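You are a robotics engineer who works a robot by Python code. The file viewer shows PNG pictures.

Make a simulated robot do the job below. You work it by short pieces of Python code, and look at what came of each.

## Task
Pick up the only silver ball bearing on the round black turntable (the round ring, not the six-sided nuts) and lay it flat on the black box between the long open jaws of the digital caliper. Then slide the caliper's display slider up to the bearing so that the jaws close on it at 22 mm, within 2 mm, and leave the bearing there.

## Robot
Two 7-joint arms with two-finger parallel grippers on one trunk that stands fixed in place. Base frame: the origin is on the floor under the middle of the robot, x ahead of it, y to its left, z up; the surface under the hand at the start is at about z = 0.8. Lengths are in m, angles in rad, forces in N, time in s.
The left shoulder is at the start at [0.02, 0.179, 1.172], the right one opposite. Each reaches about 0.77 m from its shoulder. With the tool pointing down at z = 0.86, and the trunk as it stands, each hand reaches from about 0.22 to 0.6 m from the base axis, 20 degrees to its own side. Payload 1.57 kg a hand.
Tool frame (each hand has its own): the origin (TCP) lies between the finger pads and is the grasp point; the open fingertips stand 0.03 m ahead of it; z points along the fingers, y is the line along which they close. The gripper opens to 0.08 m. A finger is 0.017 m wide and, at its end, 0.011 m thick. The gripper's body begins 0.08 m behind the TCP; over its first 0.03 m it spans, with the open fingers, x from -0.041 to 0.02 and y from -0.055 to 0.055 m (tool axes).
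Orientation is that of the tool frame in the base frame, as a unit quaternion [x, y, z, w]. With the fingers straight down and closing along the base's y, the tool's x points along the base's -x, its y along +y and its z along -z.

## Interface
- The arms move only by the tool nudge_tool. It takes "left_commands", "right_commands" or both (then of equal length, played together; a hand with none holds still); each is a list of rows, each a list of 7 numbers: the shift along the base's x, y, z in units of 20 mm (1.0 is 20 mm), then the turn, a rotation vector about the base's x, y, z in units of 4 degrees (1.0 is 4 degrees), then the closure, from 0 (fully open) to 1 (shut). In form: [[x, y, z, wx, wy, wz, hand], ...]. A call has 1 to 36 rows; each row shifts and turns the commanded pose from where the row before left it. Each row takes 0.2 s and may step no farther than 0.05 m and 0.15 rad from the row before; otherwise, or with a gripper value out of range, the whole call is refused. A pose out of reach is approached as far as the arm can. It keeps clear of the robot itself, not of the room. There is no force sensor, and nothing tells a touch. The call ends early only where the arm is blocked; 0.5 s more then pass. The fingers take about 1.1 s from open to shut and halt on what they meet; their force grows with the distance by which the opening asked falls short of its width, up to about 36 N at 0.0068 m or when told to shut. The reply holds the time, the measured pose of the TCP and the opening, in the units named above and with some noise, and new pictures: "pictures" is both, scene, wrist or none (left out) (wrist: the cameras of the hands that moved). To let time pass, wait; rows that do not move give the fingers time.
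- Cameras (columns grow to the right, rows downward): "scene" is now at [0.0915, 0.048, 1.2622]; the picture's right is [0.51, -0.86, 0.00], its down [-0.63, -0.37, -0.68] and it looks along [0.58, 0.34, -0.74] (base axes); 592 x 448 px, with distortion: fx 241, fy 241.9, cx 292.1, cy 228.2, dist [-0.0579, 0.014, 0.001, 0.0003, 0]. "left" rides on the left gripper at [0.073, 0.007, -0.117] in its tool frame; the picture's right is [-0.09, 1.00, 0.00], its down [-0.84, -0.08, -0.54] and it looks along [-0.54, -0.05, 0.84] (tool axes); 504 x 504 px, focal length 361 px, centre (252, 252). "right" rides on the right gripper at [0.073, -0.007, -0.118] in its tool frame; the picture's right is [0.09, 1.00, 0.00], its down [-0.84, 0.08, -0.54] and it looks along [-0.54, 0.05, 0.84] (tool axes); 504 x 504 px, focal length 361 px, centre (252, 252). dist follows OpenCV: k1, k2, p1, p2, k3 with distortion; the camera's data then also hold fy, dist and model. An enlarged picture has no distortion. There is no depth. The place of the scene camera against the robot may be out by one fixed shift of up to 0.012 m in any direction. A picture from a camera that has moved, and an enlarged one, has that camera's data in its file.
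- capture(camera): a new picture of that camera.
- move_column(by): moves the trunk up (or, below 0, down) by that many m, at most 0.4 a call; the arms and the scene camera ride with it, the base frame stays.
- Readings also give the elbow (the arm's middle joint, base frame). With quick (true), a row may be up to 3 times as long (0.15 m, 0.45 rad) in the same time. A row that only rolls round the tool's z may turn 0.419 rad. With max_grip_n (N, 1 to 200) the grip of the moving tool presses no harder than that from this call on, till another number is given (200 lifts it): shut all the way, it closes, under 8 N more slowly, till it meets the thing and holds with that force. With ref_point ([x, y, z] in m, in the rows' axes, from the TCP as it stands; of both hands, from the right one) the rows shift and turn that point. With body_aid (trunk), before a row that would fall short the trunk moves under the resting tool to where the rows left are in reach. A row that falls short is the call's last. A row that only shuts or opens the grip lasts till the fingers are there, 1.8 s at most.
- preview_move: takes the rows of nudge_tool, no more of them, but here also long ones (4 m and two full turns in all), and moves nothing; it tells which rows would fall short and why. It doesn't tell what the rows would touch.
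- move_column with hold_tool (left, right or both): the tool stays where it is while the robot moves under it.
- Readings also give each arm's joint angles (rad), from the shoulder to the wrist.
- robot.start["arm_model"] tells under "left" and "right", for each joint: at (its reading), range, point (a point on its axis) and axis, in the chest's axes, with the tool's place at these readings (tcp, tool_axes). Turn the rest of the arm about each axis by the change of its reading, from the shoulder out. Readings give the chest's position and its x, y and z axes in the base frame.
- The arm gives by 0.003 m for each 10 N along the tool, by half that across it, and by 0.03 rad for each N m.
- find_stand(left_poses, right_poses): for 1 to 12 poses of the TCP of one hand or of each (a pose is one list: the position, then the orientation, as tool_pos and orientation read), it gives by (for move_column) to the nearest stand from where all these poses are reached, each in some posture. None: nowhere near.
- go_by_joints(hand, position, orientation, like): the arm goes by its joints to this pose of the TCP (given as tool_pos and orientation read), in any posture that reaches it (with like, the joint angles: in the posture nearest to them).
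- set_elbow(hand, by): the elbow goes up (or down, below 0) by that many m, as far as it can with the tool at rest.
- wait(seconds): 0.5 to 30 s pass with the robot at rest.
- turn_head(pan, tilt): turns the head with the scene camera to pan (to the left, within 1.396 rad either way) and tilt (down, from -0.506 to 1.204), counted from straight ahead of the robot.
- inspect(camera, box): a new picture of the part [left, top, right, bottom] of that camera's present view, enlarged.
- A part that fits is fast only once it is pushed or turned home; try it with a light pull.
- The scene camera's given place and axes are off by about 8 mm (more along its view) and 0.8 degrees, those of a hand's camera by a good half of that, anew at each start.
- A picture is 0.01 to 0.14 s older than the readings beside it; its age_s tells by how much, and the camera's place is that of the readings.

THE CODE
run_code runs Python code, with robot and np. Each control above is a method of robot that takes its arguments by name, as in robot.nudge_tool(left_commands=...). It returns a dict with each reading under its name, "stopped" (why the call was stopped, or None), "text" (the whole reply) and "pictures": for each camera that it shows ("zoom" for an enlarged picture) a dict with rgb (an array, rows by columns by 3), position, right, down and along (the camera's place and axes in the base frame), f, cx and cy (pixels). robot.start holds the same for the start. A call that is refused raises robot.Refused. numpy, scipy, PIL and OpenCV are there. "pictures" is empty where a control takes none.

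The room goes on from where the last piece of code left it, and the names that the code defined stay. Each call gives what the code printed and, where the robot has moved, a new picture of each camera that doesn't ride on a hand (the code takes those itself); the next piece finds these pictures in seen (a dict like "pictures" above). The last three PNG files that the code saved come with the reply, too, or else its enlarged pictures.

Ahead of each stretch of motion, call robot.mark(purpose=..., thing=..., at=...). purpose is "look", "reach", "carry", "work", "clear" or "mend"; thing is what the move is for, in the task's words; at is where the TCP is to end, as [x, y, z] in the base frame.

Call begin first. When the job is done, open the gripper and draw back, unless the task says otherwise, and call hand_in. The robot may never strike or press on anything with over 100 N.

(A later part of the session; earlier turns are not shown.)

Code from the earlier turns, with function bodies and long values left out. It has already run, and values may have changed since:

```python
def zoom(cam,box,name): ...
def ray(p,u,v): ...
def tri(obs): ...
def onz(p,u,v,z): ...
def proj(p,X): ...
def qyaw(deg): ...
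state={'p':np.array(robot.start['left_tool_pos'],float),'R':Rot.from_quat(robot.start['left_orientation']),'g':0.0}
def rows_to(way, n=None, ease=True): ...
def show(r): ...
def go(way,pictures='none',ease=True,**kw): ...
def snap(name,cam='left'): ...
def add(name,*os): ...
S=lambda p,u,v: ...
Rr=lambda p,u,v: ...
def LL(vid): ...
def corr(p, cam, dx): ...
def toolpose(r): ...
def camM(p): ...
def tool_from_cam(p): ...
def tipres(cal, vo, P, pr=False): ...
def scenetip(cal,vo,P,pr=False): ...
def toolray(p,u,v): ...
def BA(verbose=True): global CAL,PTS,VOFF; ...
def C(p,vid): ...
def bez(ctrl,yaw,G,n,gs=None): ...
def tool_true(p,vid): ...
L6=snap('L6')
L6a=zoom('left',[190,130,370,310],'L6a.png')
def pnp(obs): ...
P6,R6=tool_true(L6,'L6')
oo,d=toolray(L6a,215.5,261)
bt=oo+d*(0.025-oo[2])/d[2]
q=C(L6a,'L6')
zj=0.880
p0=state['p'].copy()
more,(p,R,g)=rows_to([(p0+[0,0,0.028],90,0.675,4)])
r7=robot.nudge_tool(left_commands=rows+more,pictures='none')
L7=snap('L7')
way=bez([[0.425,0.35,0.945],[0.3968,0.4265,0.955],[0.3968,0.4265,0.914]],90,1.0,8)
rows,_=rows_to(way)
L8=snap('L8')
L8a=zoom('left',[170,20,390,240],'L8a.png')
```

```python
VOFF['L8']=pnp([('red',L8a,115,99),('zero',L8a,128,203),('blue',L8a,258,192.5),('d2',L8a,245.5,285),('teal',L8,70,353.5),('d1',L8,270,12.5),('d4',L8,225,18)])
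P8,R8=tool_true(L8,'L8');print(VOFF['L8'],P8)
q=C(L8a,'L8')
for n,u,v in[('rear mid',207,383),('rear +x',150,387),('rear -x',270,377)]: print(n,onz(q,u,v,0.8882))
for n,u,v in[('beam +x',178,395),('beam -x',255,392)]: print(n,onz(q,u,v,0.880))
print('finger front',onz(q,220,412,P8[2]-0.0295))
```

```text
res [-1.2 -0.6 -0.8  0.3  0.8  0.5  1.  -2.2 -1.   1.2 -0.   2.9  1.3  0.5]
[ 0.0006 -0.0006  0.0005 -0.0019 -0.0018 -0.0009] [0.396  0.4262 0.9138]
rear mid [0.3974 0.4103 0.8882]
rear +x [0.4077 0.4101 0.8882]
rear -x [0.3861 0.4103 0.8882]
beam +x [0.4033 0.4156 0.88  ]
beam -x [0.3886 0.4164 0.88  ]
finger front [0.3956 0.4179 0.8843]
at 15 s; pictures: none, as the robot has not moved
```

```python
robot.mark(purpose='work',thing="caliper's display slider",at=[0.397,0.4105,0.9128])
p0=state['p'].copy()
r9=go([(p0+[0.0003,-0.005,-0.0012],90,1.0,2),(p0+[0.0003,-0.0135,-0.0012],90,1.0,4),(p0+[0.0003,-0.016,-0.0012],90,1.0,2)],ease=False)
L9=snap('L9');print(tool_from_cam(L9)[0])
L9a=zoom('left',[130,0,350,220],'L9a.png')
S9=zoom('scene',[228,180,284,222],'S9.png')
```

```text
stopped None t 17.2 pos [0.3957, 0.4112, 0.9129] q [-0.707, 0.708, 0.001, 0.0] open 0.0001 joints [0.911, 1.21, -0.864, 1.52, 1.347, -1.637, 1.794] elbow [0.1304, 0.443, 1.1117]
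L9 {'position': array([0.3902, 0.3376, 1.0293]), 'right': array([-0.9955,  0.0949, -0.0014]), 'down': array([0.079 , 0.8367, 0.542 ]), 'along': array([ 0.0526,  0.5394, -0.8403]), 'f': 361.1, 'cx': 252.0, 'cy': 252.0, 'age_s': 0.046}
[0.3967 0.411  0.9115]
L9a.png None {'position': array([0.3902, 0.3376, 1.0293]), 'right': array([-0.9955,  0.0949, -0.0014]), 'down': array([0.079 , 0.8367, 0.542 ]), 'along': array([ 0.0526,  0.5394, -0.8403]), 'f': 827.3, 'cx': 279.5, 'cy': 577.3, 'age_s': 0.046} (504, 504, 3)
S9.png None {'position': array([0.0915, 0.0482, 1.262 ]), 'right': array([ 0.5077, -0.8616,  0.0001]), 'down': array([-0.6339, -0.3736, -0.6772]), 'along': array([ 0.5835,  0.3437, -0.7358]), 'f': 2528.3, 'cx': 677.0, 'cy': 511.5, 'age_s': 0.028} (450, 592, 3)
at 17 s; pictures: scene, L9.png, L9a.png, S9.png
```

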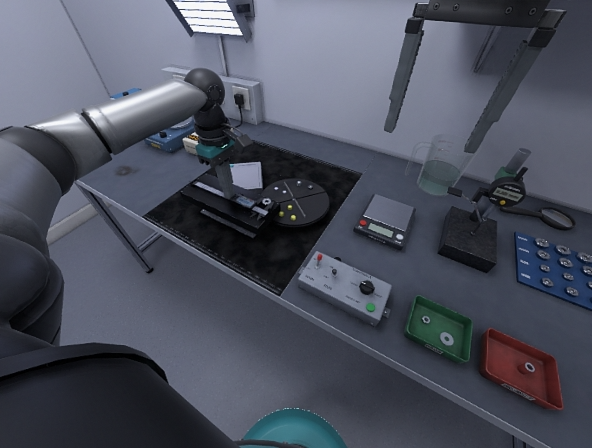

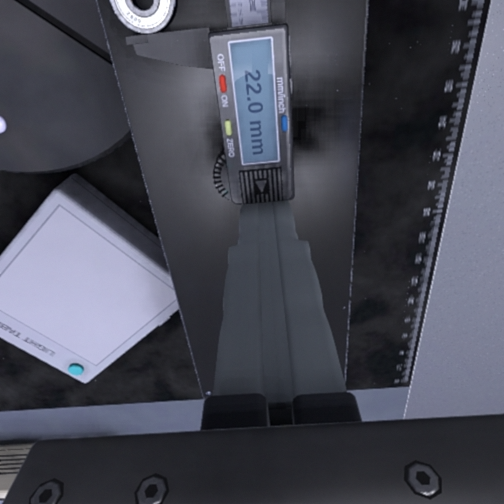

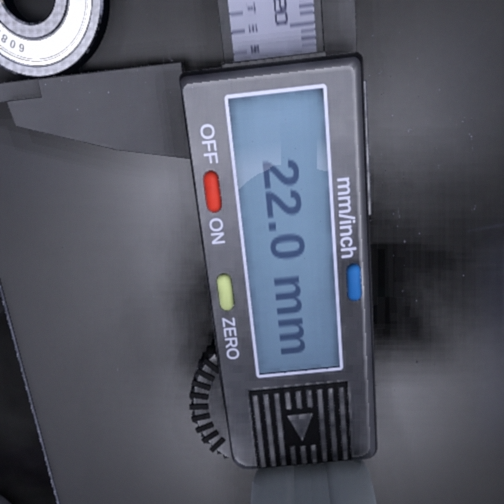

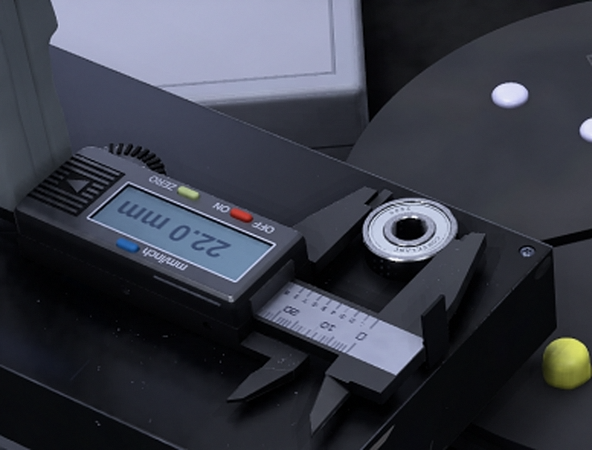

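```python
robot.mark(purpose='clear',thing="caliper's display slider",at=[0.385,0.43,1.02])
p0=state['p'].copy()
way=[(p0+[0,0.004,0.0005],90,1.0,1)]
sv=dict(state);state['p']=way[0][0]
way+=bez([p0+[0,0.015,0.01],[0.39,0.43,0.97],[0.385,0.43,1.02]],90,0.0,8,gs=[1,1,0.85,0.65,0.45,0.25,0.1,0.0])
state.update(sv)
r10=go(way)
L10=snap('L10')
L10a=zoom('left',[150,0,330,180],'L10a.png')
S10=zoom('scene',[228,180,284,222],'S10.png')
S10b=zoom('scene',[170,150,340,260],'S10b.png')
```

```text
stopped None t 19.3 pos [0.3844, 0.4295, 1.0224] q [-0.706, 0.708, 0.001, 0.003] open 0.08 joints [1.119, 1.241, -0.764, 1.52, 1.395, -1.934, 1.758] elbow [0.1307, 0.4473, 1.1407]
L10 {'position': array([0.378 , 0.3544, 1.1384]), 'right': array([-0.9955,  0.0949, -0.0023]), 'down': array([0.0782, 0.8345, 0.5453]), 'along': array([ 0.0537,  0.5427, -0.8382]), 'f': 361.1, 'cx': 252.0, 'cy': 252.0, 'age_s': 0.042}
L10a.png None {'position': array([0.378 , 0.3544, 1.1384]), 'right': array([-0.9955,  0.0949, -0.0023]), 'down': array([0.0782, 0.8345, 0.5453]), 'along': array([ 0.0537,  0.5427, -0.8382]), 'f': 1011.2, 'cx': 285.6, 'cy': 705.6, 'age_s': 0.042} (504, 504, 3)
S10.png None {'position': array([0.0913, 0.048 , 1.262 ]), 'right': array([ 0.5077, -0.8616,  0.    ]), 'down': array([-0.6338, -0.3735, -0.6773]), 'along': array([ 0.5836,  0.3438, -0.7357]), 'f': 2528.3, 'cx': 677.0, 'cy': 511.5, 'age_s': 0.024} (450, 592, 3)
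S10b.png None {'position': array([0.0913, 0.048 , 1.262 ]), 'right': array([ 0.5077, -0.8616,  0.    ]), 'down': array([-0.6338, -0.3735, -0.6773]), 'along': array([ 0.5836,  0.3438, -0.7357]), 'f': 824.5, 'cx': 426.6, 'cy': 306.4, 'age_s': 0.024} (450, 592, 3)
at 19 s; pictures: scene, L10a.png, S10.png, S10b.png
```

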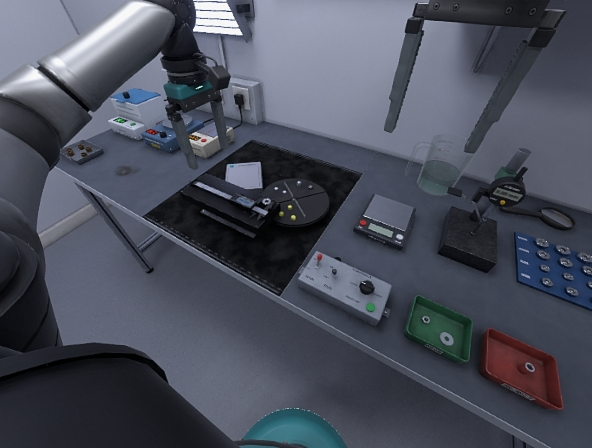

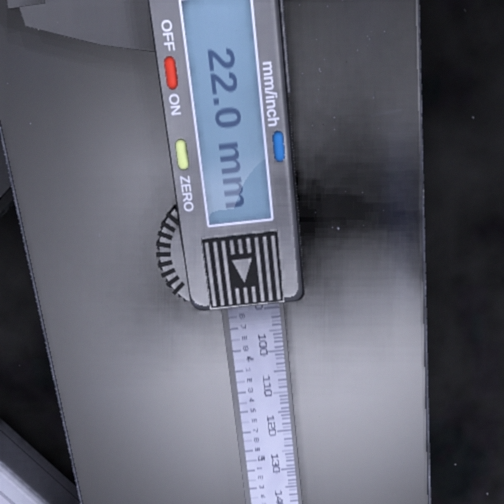

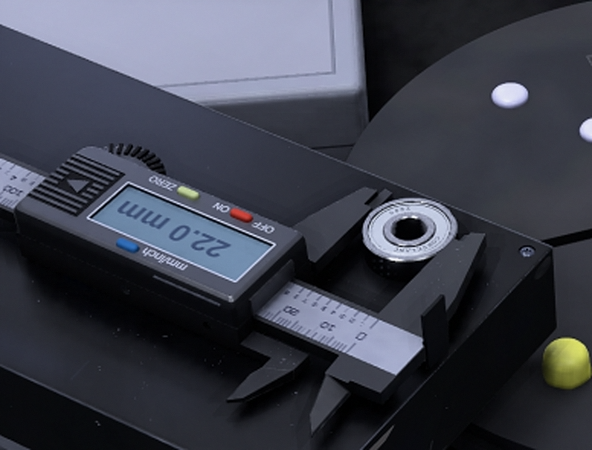

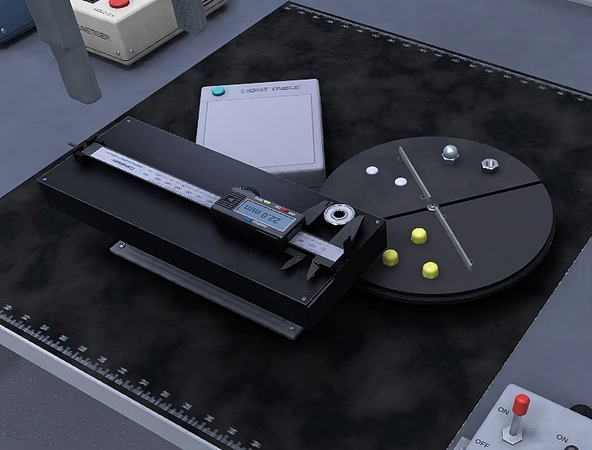

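Request:
hand_in()

```text
Handed in.
```

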